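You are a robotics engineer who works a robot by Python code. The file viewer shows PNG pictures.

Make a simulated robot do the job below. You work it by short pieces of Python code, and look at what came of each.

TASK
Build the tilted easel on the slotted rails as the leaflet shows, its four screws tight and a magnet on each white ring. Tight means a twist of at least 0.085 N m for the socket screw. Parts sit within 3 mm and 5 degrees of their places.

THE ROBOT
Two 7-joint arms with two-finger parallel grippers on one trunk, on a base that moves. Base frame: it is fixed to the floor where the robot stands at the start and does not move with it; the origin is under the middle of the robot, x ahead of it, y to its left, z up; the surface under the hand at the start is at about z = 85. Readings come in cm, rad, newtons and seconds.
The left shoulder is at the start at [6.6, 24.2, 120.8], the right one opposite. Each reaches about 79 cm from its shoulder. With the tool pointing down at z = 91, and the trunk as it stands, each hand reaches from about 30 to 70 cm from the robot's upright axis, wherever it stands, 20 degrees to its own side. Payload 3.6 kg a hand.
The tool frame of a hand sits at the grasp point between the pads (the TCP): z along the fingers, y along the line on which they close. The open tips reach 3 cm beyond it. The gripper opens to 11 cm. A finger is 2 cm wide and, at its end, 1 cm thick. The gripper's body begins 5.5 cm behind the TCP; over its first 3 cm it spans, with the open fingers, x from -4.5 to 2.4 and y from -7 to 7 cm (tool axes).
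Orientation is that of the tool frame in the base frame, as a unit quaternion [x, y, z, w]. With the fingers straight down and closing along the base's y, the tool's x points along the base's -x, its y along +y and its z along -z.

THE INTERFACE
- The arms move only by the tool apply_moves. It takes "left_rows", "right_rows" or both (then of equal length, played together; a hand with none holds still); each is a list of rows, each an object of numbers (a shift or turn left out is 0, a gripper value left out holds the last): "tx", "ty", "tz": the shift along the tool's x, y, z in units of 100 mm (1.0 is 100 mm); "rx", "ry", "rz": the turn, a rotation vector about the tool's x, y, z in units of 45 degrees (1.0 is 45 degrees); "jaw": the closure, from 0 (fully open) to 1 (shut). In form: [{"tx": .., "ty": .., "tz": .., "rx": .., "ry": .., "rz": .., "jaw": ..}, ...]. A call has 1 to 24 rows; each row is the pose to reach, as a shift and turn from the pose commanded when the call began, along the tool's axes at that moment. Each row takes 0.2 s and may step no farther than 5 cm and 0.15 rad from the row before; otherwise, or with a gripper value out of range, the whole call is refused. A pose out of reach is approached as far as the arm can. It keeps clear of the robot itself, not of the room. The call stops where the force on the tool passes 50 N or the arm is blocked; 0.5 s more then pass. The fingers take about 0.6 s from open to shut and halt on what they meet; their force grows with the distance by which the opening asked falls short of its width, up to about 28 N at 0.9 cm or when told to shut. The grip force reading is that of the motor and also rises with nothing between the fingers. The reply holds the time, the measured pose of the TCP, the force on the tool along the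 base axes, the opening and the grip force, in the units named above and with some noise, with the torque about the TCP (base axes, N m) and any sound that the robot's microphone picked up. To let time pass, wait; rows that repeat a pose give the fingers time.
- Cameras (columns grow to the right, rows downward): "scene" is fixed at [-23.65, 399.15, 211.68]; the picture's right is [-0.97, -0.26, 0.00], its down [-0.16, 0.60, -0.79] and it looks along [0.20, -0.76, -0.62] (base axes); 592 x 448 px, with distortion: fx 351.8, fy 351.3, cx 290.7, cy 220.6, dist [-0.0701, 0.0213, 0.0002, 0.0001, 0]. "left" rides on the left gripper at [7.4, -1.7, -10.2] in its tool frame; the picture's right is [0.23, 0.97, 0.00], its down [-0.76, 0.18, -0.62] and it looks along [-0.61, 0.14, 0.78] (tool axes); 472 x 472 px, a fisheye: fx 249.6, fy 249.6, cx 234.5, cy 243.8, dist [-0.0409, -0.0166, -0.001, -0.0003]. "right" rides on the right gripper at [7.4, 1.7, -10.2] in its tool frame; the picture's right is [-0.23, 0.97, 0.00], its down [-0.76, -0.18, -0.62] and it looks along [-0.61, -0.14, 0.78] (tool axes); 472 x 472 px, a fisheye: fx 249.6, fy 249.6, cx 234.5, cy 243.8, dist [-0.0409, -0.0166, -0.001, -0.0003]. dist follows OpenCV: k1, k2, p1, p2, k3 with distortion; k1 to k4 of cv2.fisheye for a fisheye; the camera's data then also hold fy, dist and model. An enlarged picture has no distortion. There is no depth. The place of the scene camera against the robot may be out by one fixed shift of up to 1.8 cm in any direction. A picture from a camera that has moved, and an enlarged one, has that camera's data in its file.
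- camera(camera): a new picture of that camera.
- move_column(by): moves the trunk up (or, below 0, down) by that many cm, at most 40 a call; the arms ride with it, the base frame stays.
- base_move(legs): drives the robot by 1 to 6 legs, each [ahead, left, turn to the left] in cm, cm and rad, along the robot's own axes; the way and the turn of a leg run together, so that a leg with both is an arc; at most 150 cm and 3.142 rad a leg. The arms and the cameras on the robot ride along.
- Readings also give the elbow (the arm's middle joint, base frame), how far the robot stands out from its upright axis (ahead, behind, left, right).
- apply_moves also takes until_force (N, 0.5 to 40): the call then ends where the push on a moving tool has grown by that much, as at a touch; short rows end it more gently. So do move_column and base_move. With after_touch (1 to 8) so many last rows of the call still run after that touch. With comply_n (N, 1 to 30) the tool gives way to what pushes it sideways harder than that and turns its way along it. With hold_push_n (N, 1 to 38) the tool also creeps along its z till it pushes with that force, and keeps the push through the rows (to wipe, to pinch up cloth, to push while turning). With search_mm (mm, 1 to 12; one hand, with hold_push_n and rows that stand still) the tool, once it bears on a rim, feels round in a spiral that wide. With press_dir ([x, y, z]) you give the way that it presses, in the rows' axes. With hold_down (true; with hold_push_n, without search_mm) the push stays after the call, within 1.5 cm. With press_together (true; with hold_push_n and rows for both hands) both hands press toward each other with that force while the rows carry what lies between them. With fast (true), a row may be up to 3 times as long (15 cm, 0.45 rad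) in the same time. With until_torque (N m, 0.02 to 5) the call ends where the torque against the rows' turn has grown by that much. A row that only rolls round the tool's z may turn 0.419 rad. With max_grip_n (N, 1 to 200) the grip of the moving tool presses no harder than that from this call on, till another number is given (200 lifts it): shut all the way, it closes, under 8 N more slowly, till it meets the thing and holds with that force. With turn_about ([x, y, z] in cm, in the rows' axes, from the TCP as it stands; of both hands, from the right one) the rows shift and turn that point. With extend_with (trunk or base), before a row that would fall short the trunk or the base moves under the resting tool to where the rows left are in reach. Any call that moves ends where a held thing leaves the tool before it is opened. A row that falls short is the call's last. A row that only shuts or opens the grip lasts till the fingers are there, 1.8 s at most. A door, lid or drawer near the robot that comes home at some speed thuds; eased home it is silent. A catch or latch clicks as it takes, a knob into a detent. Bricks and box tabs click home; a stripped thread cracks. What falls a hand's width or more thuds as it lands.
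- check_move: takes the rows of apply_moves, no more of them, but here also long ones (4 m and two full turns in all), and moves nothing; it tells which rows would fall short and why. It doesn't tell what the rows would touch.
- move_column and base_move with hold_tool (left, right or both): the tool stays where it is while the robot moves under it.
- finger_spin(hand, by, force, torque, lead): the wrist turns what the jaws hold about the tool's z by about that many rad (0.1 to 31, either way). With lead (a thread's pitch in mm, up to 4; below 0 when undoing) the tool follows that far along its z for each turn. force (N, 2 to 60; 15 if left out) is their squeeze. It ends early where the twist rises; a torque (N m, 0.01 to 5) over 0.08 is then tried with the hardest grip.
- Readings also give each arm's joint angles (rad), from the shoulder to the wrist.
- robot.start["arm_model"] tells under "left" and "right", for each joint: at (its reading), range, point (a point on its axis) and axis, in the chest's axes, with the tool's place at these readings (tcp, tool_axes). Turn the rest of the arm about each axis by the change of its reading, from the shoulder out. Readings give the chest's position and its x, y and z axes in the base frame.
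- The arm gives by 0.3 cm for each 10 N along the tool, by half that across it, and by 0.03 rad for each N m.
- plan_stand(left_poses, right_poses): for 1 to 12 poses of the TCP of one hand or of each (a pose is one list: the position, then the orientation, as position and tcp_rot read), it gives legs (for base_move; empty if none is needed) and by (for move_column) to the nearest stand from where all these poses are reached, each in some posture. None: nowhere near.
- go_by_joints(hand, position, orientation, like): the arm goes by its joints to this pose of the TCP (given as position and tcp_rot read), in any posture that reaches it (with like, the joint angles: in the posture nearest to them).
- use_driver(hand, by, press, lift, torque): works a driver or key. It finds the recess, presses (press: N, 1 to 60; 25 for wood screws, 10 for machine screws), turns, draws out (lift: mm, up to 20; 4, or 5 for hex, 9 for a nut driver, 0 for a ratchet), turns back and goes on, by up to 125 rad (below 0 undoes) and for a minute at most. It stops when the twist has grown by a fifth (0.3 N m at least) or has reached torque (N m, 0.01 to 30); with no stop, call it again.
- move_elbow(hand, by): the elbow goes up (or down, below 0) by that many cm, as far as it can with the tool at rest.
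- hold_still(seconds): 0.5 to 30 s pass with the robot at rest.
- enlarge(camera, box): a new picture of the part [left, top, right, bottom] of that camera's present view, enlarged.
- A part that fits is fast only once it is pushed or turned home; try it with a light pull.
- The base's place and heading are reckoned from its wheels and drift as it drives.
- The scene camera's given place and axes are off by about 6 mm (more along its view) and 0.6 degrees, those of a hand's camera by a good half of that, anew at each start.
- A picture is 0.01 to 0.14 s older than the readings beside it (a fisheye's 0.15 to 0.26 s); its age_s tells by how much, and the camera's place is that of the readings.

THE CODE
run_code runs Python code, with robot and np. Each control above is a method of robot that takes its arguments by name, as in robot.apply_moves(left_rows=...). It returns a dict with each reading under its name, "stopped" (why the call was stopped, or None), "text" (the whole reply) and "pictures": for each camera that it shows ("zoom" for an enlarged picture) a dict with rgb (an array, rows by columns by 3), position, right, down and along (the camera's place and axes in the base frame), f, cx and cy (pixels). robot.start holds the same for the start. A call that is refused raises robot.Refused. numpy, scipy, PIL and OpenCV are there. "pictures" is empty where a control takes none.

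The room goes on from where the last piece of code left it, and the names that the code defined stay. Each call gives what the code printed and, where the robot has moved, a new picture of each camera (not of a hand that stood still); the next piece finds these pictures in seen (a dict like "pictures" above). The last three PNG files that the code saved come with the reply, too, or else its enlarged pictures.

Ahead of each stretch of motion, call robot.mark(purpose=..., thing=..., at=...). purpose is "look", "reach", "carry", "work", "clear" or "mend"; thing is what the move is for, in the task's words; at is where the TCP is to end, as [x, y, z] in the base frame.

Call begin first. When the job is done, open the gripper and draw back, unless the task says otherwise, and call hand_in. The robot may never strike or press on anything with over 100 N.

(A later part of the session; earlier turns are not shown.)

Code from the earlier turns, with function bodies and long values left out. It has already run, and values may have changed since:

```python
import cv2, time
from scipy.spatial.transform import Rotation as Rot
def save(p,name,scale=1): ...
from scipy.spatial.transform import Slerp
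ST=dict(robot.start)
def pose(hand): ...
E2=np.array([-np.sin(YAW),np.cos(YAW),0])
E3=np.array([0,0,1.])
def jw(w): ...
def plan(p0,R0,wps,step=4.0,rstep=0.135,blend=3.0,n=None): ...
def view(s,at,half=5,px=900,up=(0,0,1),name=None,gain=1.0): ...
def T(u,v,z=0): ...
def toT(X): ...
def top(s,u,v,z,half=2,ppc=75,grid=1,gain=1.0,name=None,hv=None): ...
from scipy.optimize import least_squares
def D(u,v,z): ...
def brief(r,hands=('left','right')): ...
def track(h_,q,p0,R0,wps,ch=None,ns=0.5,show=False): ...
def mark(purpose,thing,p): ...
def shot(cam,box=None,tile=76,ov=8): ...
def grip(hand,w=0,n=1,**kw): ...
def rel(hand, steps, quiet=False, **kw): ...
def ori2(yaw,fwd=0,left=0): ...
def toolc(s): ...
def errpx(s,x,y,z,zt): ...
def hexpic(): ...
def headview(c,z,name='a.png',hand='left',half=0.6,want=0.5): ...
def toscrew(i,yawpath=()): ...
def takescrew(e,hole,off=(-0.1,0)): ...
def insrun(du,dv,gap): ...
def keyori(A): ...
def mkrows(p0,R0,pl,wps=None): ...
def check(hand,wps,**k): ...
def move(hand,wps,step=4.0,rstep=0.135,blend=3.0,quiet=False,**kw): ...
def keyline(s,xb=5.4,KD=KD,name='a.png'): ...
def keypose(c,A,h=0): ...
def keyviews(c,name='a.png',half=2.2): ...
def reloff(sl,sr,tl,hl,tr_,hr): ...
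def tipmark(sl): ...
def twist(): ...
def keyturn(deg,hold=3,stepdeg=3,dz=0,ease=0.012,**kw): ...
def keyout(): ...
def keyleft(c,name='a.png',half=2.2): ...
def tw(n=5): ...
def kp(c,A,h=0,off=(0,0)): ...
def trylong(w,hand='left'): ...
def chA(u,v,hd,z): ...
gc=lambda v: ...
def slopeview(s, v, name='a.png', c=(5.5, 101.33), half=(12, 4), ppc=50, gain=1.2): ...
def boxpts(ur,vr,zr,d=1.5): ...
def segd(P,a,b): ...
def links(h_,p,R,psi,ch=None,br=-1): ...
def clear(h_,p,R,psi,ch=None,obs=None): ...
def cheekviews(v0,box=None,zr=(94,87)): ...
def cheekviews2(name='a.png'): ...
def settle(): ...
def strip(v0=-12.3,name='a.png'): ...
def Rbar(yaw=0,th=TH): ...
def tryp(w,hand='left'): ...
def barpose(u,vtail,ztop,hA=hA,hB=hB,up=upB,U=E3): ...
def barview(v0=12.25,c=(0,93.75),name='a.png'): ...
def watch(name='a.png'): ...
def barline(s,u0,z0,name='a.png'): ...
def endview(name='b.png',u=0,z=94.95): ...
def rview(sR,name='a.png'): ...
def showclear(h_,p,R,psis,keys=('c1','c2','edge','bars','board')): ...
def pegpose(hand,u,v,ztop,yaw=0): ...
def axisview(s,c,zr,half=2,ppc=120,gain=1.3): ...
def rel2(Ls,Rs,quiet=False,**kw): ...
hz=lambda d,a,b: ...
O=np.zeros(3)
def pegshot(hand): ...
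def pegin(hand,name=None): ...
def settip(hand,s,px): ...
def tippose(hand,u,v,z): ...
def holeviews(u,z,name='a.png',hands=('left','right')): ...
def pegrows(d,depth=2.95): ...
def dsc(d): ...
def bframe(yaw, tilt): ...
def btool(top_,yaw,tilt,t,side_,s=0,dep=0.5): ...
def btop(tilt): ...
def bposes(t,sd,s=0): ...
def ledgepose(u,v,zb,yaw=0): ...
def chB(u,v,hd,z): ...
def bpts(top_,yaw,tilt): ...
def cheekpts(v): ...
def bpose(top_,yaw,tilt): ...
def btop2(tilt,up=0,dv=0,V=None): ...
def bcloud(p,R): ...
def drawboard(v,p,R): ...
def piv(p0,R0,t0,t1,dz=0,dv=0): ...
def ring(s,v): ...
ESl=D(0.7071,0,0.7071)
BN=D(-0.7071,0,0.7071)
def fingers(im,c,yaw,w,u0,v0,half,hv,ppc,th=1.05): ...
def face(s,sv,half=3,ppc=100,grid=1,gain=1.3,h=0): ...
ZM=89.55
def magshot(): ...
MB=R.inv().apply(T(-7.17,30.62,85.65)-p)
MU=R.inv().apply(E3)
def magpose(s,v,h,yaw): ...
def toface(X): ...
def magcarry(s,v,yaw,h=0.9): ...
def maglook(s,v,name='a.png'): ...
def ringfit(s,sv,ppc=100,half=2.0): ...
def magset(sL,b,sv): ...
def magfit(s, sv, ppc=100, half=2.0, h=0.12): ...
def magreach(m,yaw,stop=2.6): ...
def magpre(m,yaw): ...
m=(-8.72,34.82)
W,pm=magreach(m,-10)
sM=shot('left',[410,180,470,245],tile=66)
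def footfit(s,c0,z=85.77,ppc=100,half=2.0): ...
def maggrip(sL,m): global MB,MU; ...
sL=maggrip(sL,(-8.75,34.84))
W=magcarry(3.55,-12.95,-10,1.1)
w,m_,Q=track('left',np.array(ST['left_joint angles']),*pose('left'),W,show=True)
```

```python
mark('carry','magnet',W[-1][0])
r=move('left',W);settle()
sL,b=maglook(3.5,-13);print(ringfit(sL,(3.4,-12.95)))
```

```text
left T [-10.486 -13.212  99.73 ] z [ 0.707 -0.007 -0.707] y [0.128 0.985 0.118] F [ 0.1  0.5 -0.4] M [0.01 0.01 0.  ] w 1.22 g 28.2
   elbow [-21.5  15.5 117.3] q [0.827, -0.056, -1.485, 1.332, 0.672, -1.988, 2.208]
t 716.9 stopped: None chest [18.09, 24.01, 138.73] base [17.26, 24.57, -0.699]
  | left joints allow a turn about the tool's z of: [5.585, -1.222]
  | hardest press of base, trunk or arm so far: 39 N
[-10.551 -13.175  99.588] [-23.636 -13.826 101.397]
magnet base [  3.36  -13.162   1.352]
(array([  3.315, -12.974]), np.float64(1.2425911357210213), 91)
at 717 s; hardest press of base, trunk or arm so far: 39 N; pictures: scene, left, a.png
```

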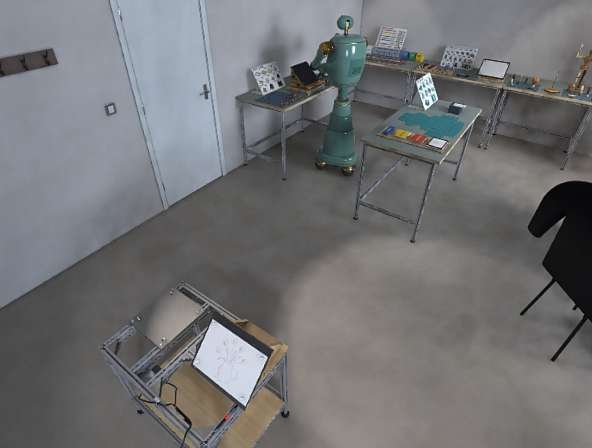

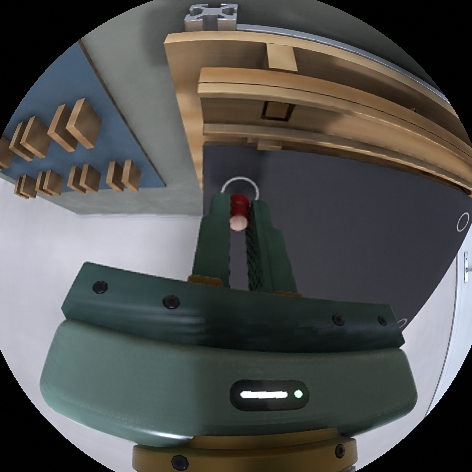

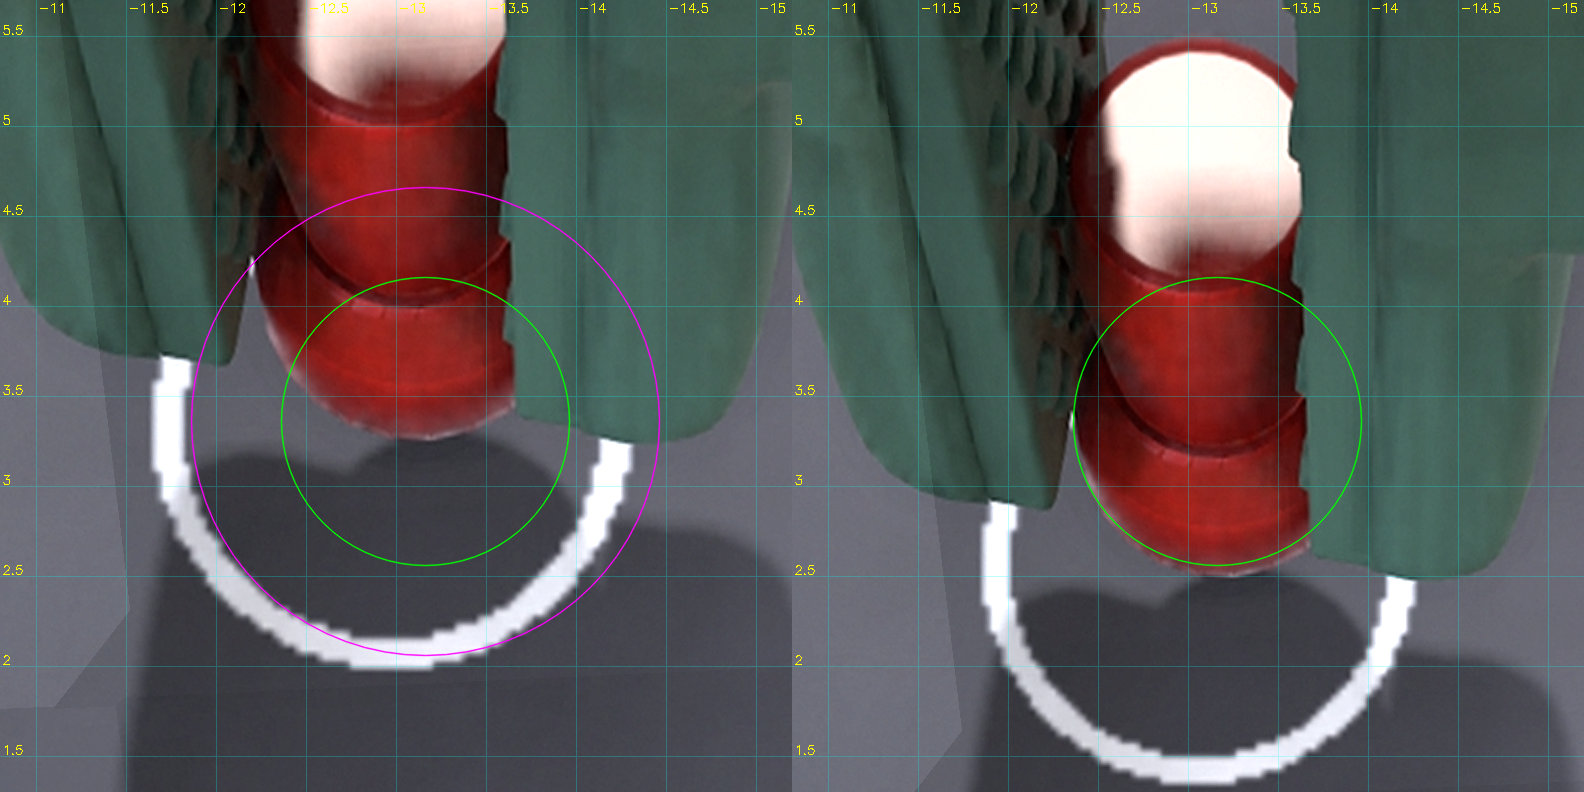

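```python
def magset(ds,dv,g,sv,n=7):
    h=ESl*ds+E2*dv;mark('carry','magnet',pose('left')[0]+h-BN*g)
    r=rel('left',[(h,)]*n,hold_push_n=2.5)
    print('force',toface(ring(0,0)+np.array(ST['left_mean force'])))
    s,b=maglook(*sv);print(magfit(s,sv));return s,b
sL,b=magset(0.15,0.19,1.4,(3.4,-13))
```

```text
left T [-10.046 -13.019  99.32 ] z [ 0.707 -0.005 -0.707] y [0.127 0.985 0.12 ] F [ 0.1 -0.2 -0.4] M [ 0.03  0.03 -0.02] w 1.22 g 27.4
   elbow [-21.4  15.6 117.3] q [0.831, -0.049, -1.489, 1.316, 0.661, -1.96, 2.197]
t 719.2 stopped: None chest [18.05, 23.98, 138.73] base [17.25, 24.57, -0.699]
  | left joints allow a turn about the tool's z of: [5.585, -1.222]
  | hardest press of base, trunk or arm so far: 39 N
force [-0.164 -0.179 -0.091]
[ -9.91  -13.088  99.179] [-22.995 -13.718 100.998]
magnet base [  3.521 -13.08    0.609]
('ring', array([  3.231, -13.125]), 1.229, 'magnet offset', array([0.593, 0.086]))
at 719 s; hardest press of base, trunk or arm so far: 39 N; pictures: scene, left, a.png
```

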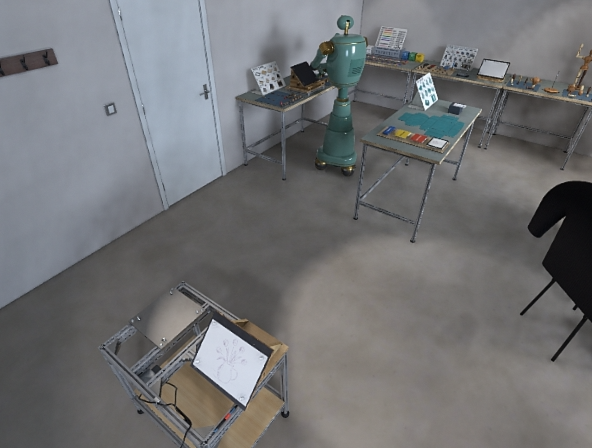

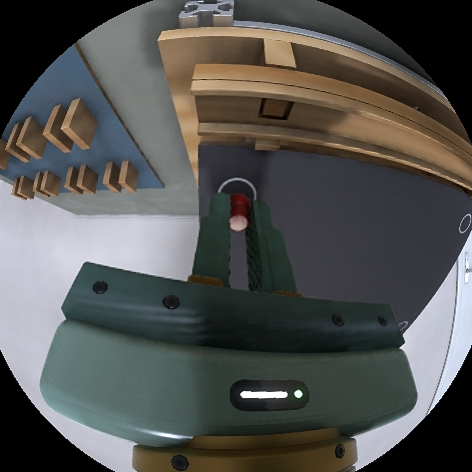

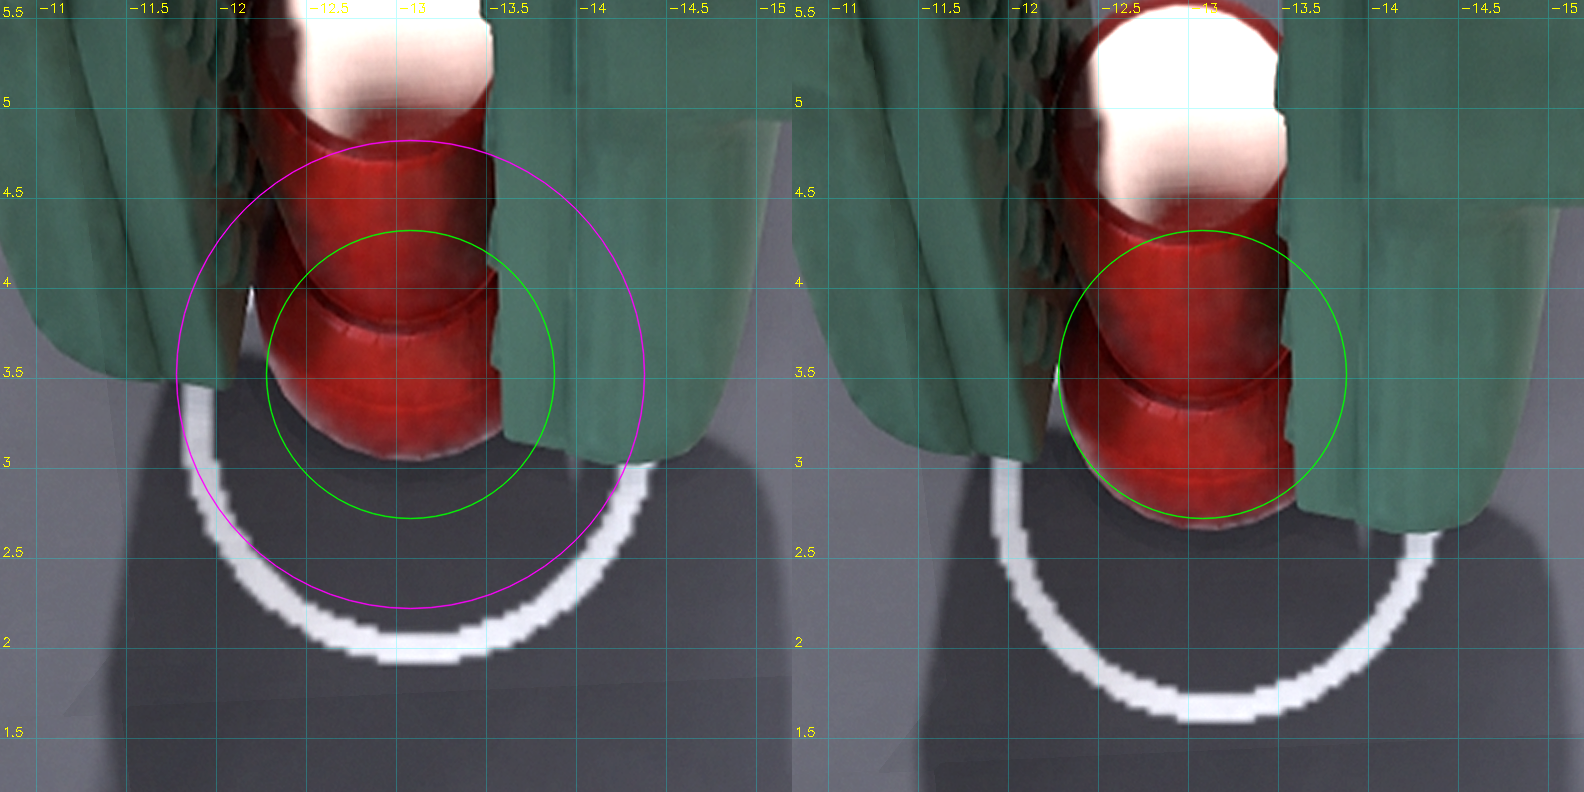

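```python
def magset(ds,dv,g,sv):
    h=ESl*ds+E2*dv;mark('carry','magnet',pose('left')[0]+h-BN*g);e=max(0,g-0.42)
    r=rel('left',[(h-BN*e*0.6,)]+[(h-BN*e,)]*7,hold_push_n=2.5)
    print('force',toface(ring(0,0)+np.array(ST['left_mean force'])))
    s,b=maglook(*sv);print(magfit(s,sv));return s,b
sL,b=magset(-0.02,-0.03,0.8,(3.4,-13))
```

```text
left T [ -9.57  -13.153  98.85 ] z [ 0.707 -0.004 -0.707] y [0.126 0.985 0.119] F [-2.5 -0.2  0.4] M [-0.01 -0.   -0.02] w 1.21 g 28.4
   elbow [-21.6  15.4 117.5] q [0.836, -0.051, -1.497, 1.288, 0.651, -1.923, 2.183]
t 721.0 stopped: None chest [18.05, 23.89, 138.63] base [17.25, 24.57, -0.699]
  | left joints allow a turn about the tool's z of: [5.585, -1.222]
  | hardest press of base, trunk or arm so far: 39 N
force [ 0.016 -0.118  1.823]
[ -9.523 -13.021  98.757] [-22.607 -13.672 100.578]
magnet base [  3.496 -13.01    0.037]
('ring', array([  3.337, -13.064]), 1.233, 'magnet offset', array([0.123, 0.072]))
at 721 s; hardest press of base, trunk or arm so far: 39 N; pictures: scene, left, a.png
```

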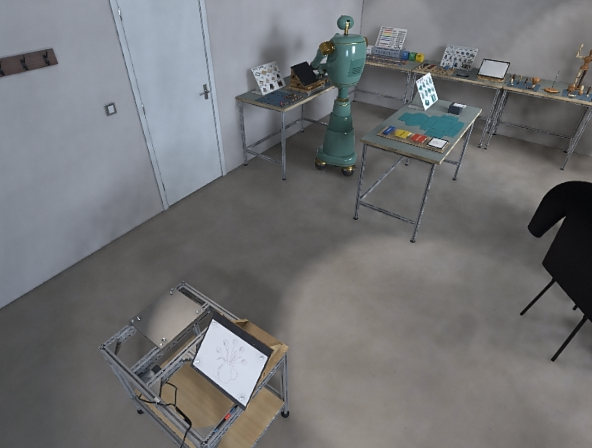

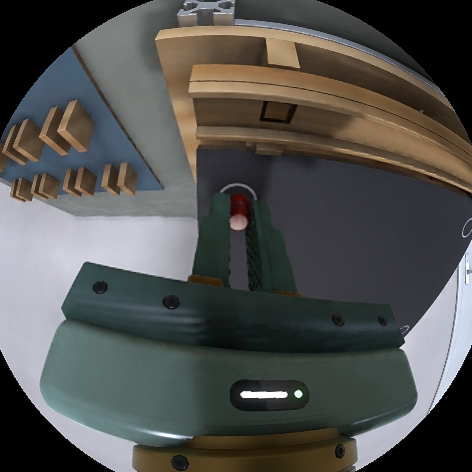

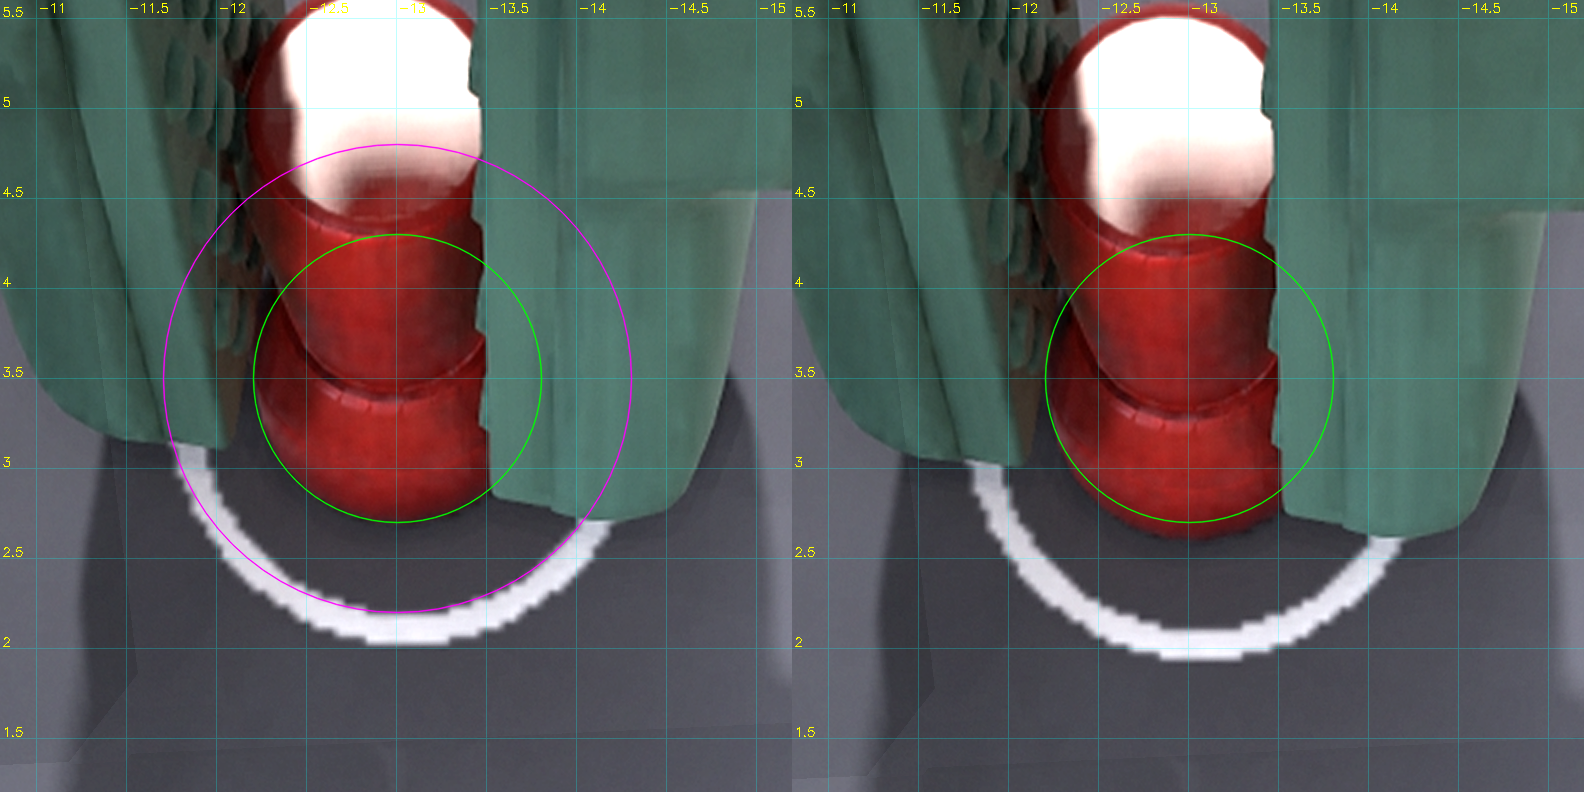

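```python
def magrelease(sv):
    mark('clear','magnet',pose('left')[0])
    rel('left',[(O,None,jw(2.5)),(O,None,jw(2.5))],quiet=True);settle()
    s,b=maglook(*sv);print(magfit(s,sv));return s
sL=magrelease((3.4,-13))
sV=shot('left',[150,0,380,170]);save(view(sV,T(-14,-11.5,91),7,900,gain=1.1),'b.png')
```

```text
[ -9.418 -13.089  98.625] [-22.501 -13.729 100.459]
magnet base [  3.474 -13.081  -0.13 ]
('ring', array([  3.253, -13.181]), 1.247, 'magnet offset', array([-0.039,  0.048]))
at 722 s; hardest press of base, trunk or arm so far: 39 N; pictures: scene, left, a.png, b.png
```

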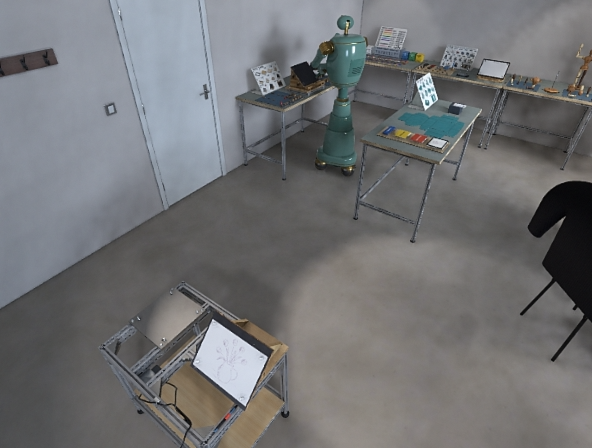

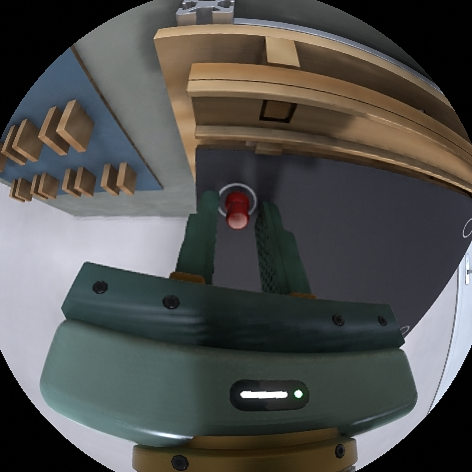

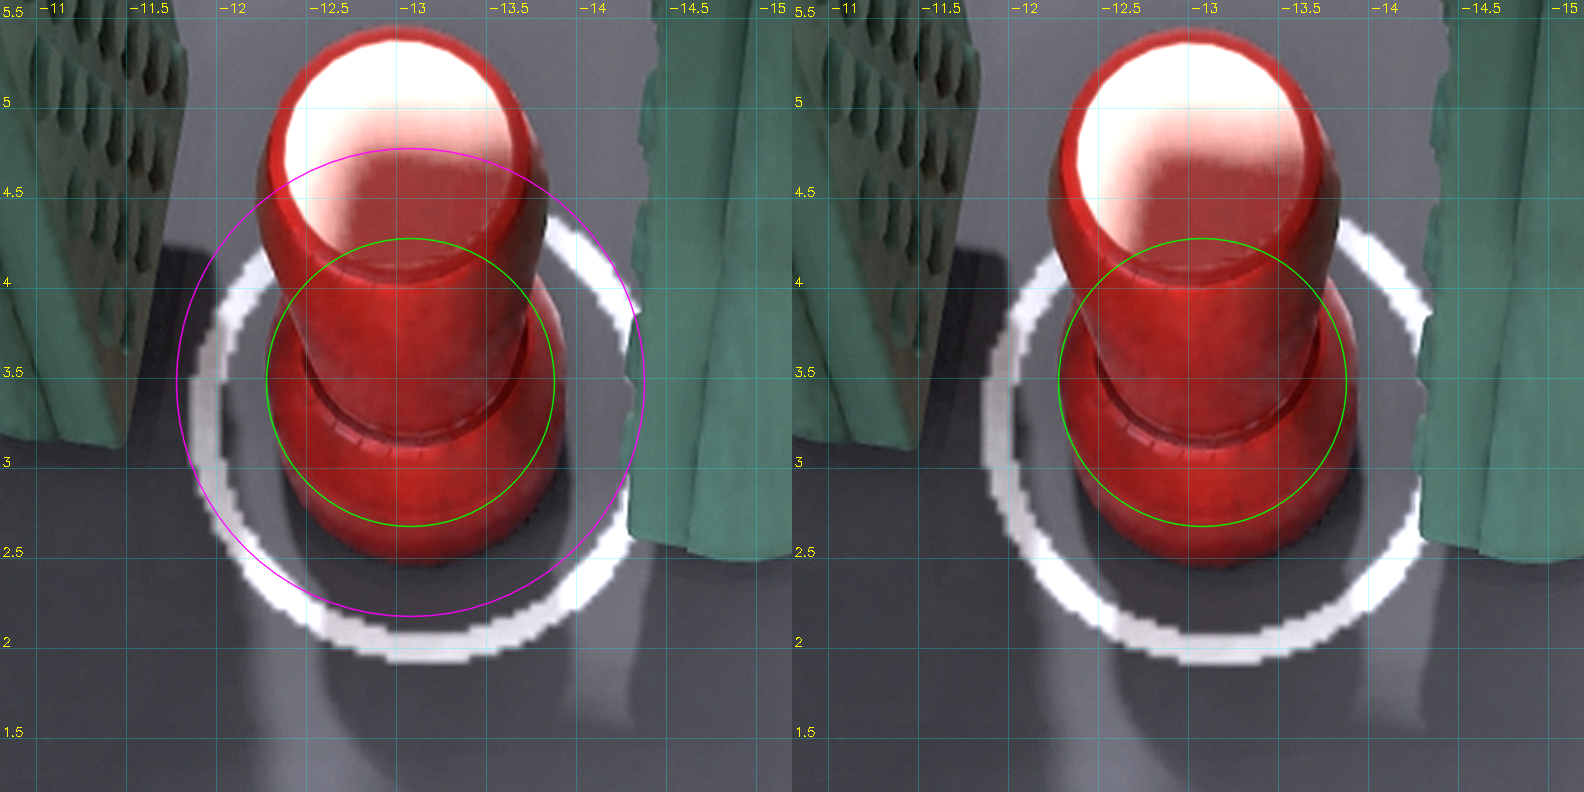

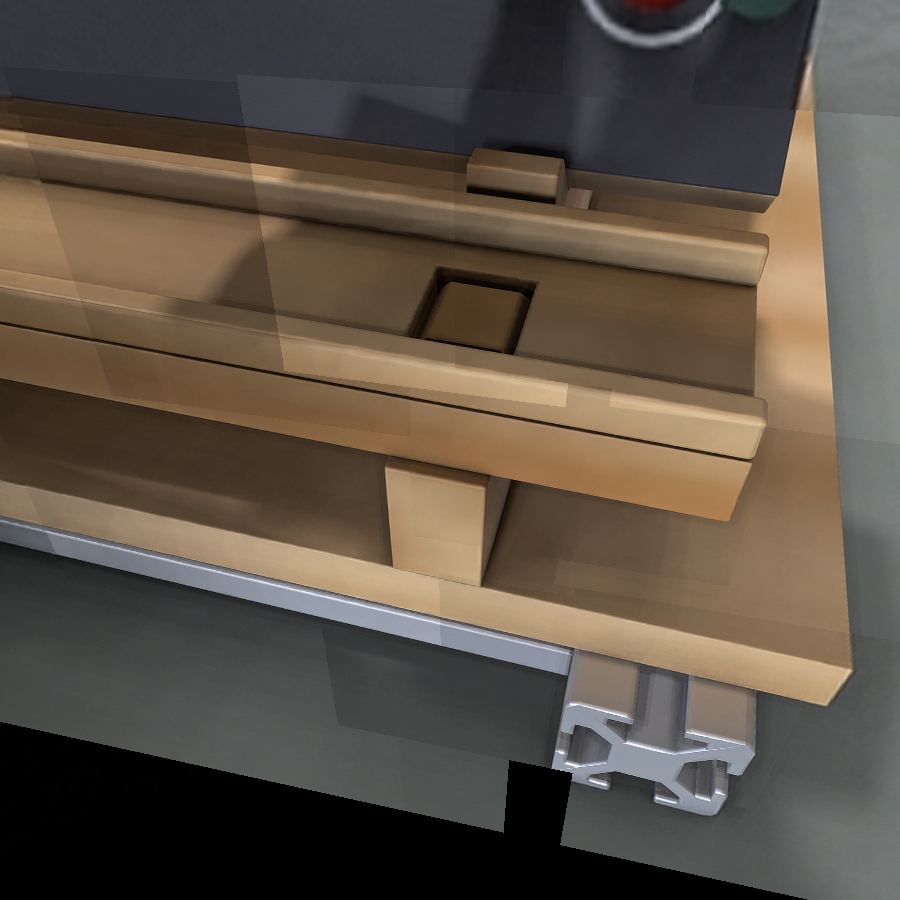

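```python
def magfetch(m,yaw):
    global MB,MU
    W,pm=magreach(m,yaw,2.2);W.append((pm+E3*0.08,W[-1][1],jw(2.4)))
    mark('reach','magnet',pm);r=move('left',W)
    if r['stopped'] or np.linalg.norm(pose('left')[0]-pm)>0.45: print('check first');return
    grip('left',0)
    s=magshot();p,R=s['tcp'];c=footfit(s,toT(p));MB=R.inv().apply(T(c[0],c[1],85.65)-p);MU=R.inv().apply(E3);print('foot',c,MB,MU)
    im=top(s,c[0],c[1],85.77,2,150,0.5,1.3);cv2.circle(im,(300,300),int(0.81*150),(0,255,0),1,cv2.LINE_AA);save(im,'a.png');return s
sL=magfetch((-2.38,41.15),-10)
if sL is not None:
    sM=shot('left',[370,110,470,210],tile=76);save(top(sM,-8.8,56,88.1,3,90,0.5,1.3),'b.png')
    W=magcarry(22.6,12.95,-10,1.0)
    w,m_,Q=track('left',np.array(ST['left_joint angles']),*pose('left'),W,show=True);print(w,m_)
```

```text
[(3, -13, 3), (3, -11, 6), (3, -7, 8), (3, -3, 8), (3, 1, 8), (3, 5, 8), (3, 9, 8), (3, 13, 8), (3, 16, 8), (4, 20, 6), (5, 23, 4), (6, 26, 3), (6, 30, 1), (7, 33, -1), (7, 37, -3), (5, 39, -5), (3, 41, -7), (2, 41, -8)]
19 every row is in reach 
left T [-2.284 41.134 89.62 ] z [-0.002 -0.    -1.   ] y [ 0.171  0.985 -0.001] F [ 0.6 -0.2 -0.3] M [0.01 0.01 0.  ] w 2.43 g 0.1
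   elbow [-25.   50.1 124.1] q [0.407, 1.101, -0.906, 1.319, 1.545, -1.211, 0.649]
t 726.6 stopped: None chest [18.11, 24.01, 138.75] base [17.25, 24.57, -0.699]
  | left joints allow a turn about the tool's z of: [3.665, -2.269]
  | hardest press of base, trunk or arm so far: 39 N
left T [-2.253 41.135 89.61 ] z [-0.002 -0.    -1.   ] y [ 0.171  0.985 -0.001] F [-0.3  0.6  1.4] M [ 0.05  0.04 -0.01] w 1.25 g 28.2
   elbow [-25.   50.1 124.1] q [0.408, 1.1, -0.906, 1.318, 1.545, -1.211, 0.649]
t 727.1 stopped: None chest [18.1, 24.01, 138.75] base [17.25, 24.57, -0.699]
  | left joints allow a turn about the tool's z of: [3.665, -2.269]
  | hardest press of base, trunk or arm so far: 39 N
[-2.444 41.122 89.46 ] [-10.364  40.404 100.027]
foot [-2.393 41.117] [-0.066  0.005  3.81 ] [ 0.004 -0.    -1.   ]
[(1, 41, -9), (3, 39, -6), (5, 37, -4), (6, 34, -2), (7, 31, 0), (8, 28, 2), (9, 25, 4), (10, 22, 6), (13, 19, 7), (16, 17, 5), (19, 15, 4), (22, 13, 3), (23, 13, 1)]
13 every row is in reach 
0.7 [ 0.42  1.14 -0.9   1.39  1.57 -1.25  0.69] e 0.000 elb [-25.  51. 126.]
1.5 [ 0.41  1.23 -0.9   1.57  1.53 -1.26  0.83] e 0.000 elb [-26.  52. 128.]
2.1 [ 0.41  1.29 -0.89  1.75  1.46 -1.26  0.99] e 0.000 elb [-26.  53. 129.]
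3.1 [ 0.63  1.02 -0.94  2.33  1.23 -2.    1.9 ] e 0.000 elb [-22.  47. 125.]
4.2 [ 0.78  0.79 -0.97  2.09  0.96 -1.99  1.79] e 0.000 elb [-18.  41. 122.]
5.0 [ 0.78  0.78 -0.98  2.03  0.91 -1.92  1.75] e 0.000 elb [-18.  40. 122.]
0.0002577982359022949 0.18017632914292303
at 727 s; hardest press of base, trunk or arm so far: 39 N; pictures: scene, left, a.png, b.png
```

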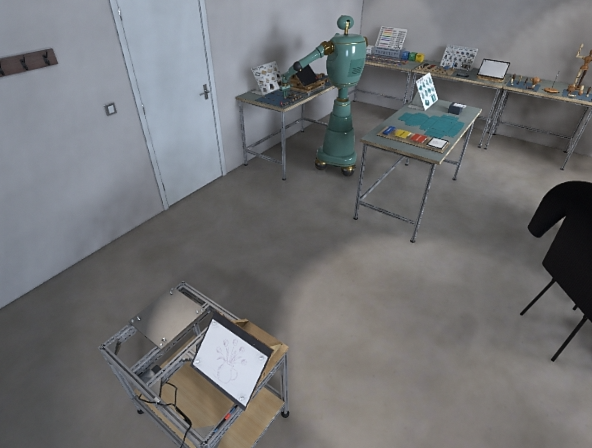

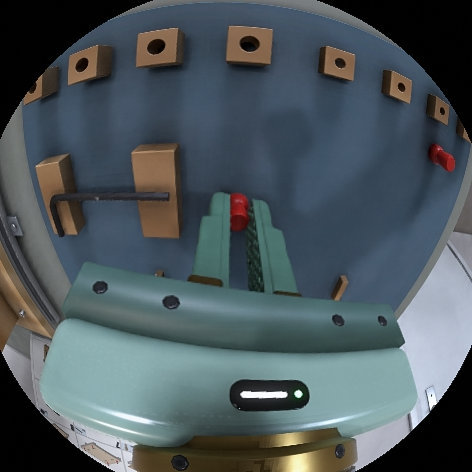

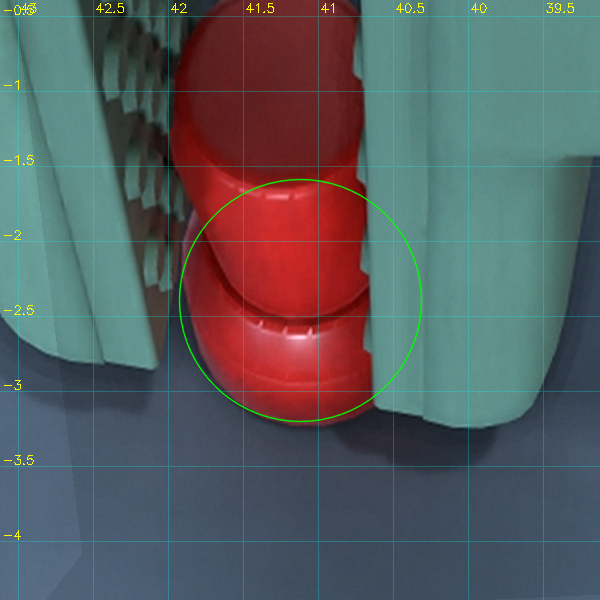

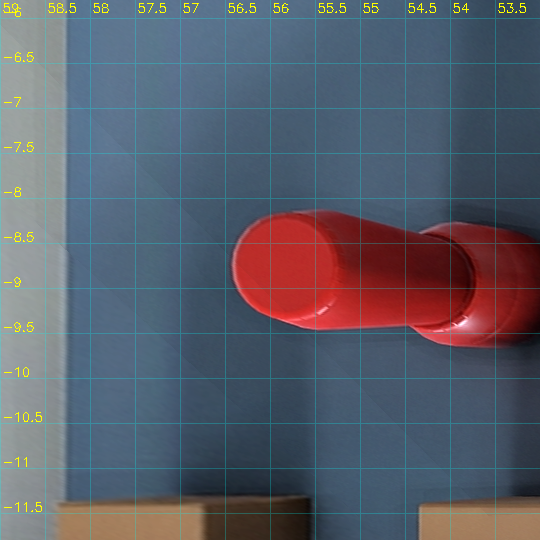

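```python
mark('carry','magnet',W[-1][0])
r=move('left',W);settle()
sL,b=maglook(22.5,13);c,r_,n=ringfit(sL,(22.45,12.95));print(c,r_,n)
def magoff(s,b,sv):
    c,r_,n=ringfit(s,sv);cam=toface(s['position']);k=1+0.6*(1.25/r_-1);X=cam+(np.array([c[0],c[1],0])-cam)*k;return X-b
print(magoff(sL,b,(22.45,12.95)))
```

```text
left T [  3.173  13.012 112.94 ] z [ 0.708  0.006 -0.706] y [0.118 0.985 0.127] F [ 0.2 -0.   0. ] M [ 0.02  0.02 -0.01] w 1.25 g 28.0
   elbow [-18.   40.4 122.3] q [0.784, 0.777, -0.991, 2.044, 0.911, -1.937, 1.763]
t 730.3 stopped: None chest [18.09, 23.99, 138.79] base [17.25, 24.57, -0.699]
  | left joints allow a turn about the tool's z of: [5.411, -2.269]
  | hardest press of base, trunk or arm so far: 39 N
[  3.154  12.873 112.87 ] [ -9.921  12.128 114.717]
magnet base [22.419 12.886  1.042]
[22.274 12.83 ] 1.2275970214047214 102
[-0.059 -0.049 -1.211]
at 731 s; hardest press of base, trunk or arm so far: 39 N; pictures: scene, left, a.png
```

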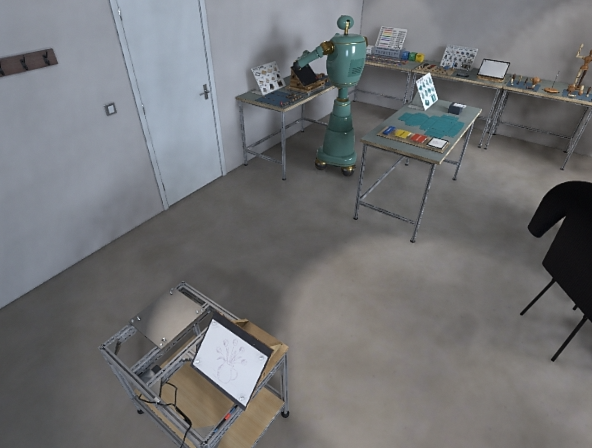

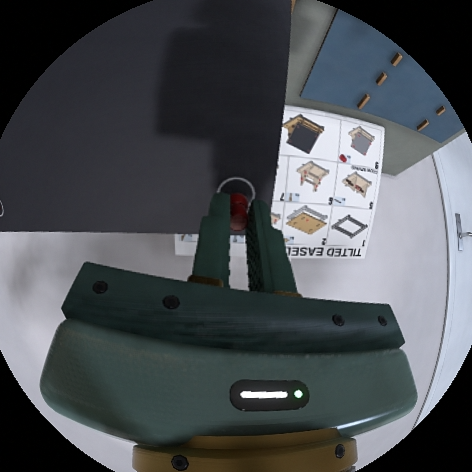

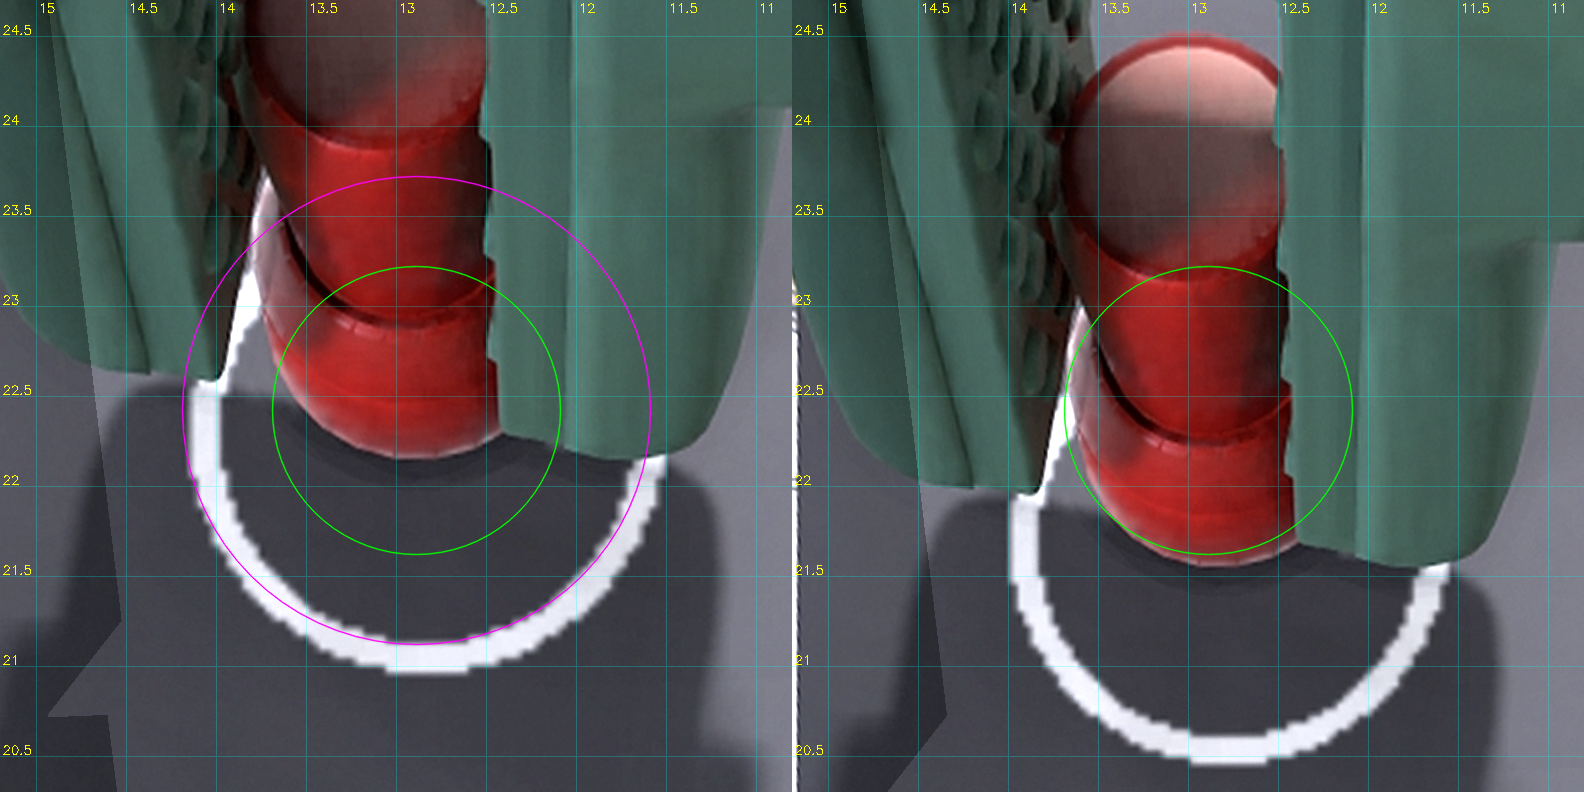

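```python
sL,b=magset(0.11,-0.05,1.15,(22.45,12.9))
o=magfit(sL,(22.45,12.9))[-1];fn=np.array(ST['left_mean force'])@BN
if fn>1.0 and np.linalg.norm(o-[0.13,0])<0.14: sL=magrelease((22.45,12.9))
```

```text
left T [  3.857  12.859 112.36 ] z [ 0.707  0.006 -0.708] y [0.12  0.985 0.128] F [-2.   0.3  3.3] M [ 0.01 -0.03  0.03] w 1.25 g 28.6
   elbow [-17.8  40.3 122.5] q [0.784, 0.771, -0.997, 2.007, 0.883, -1.892, 1.735]
t 732.6 stopped: None chest [18.06, 24.01, 138.79] base [17.25, 24.57, -0.699]
  | left joints allow a turn about the tool's z of: [5.411, -2.269]
  | hardest press of base, trunk or arm so far: 39 N
force [0.48  0.488 1.924]
[  3.972  12.877 112.372] [ -9.111  12.127 114.164]
magnet base [22.66  12.897  0.112]
('ring', array([22.424, 12.874]), 1.232, 'magnet offset', array([0.274, 0.037]))
at 733 s; hardest press of base, trunk or arm so far: 39 N; pictures: scene, left, a.png
```

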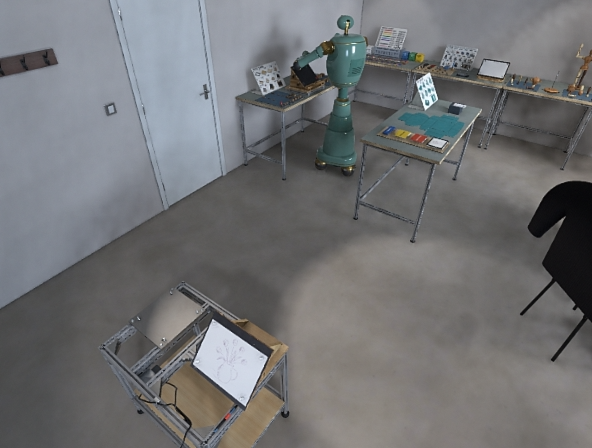

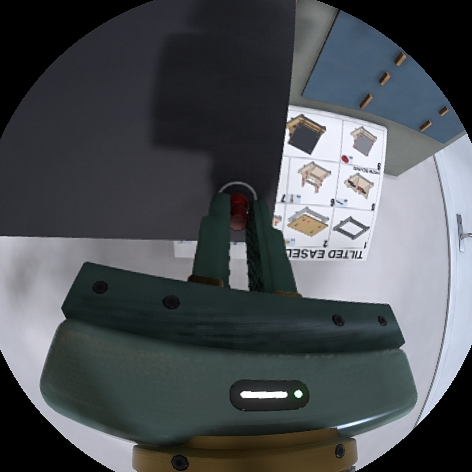

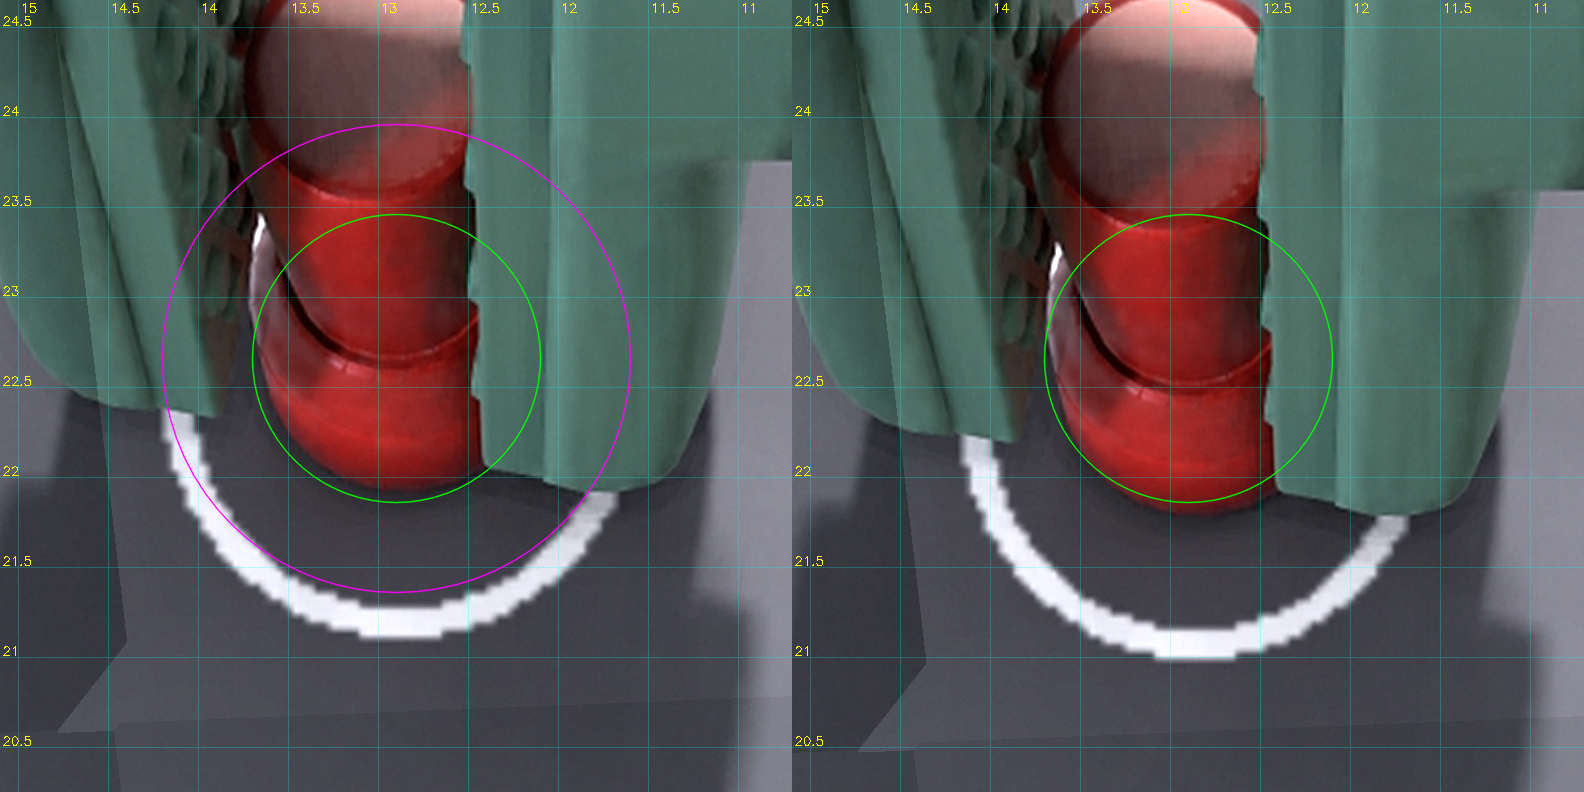

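```python
sL=magrelease((22.45,12.9))
```

```text
[  3.976  12.801 112.309] [ -9.105  12.054 114.104]
magnet base [22.617 12.824  0.064]
('ring', array([22.442, 12.778]), 1.253, 'magnet offset', array([ 0.058, -0.033]))
at 734 s; hardest press of base, trunk or arm so far: 39 N; pictures: scene, left, a.png
```

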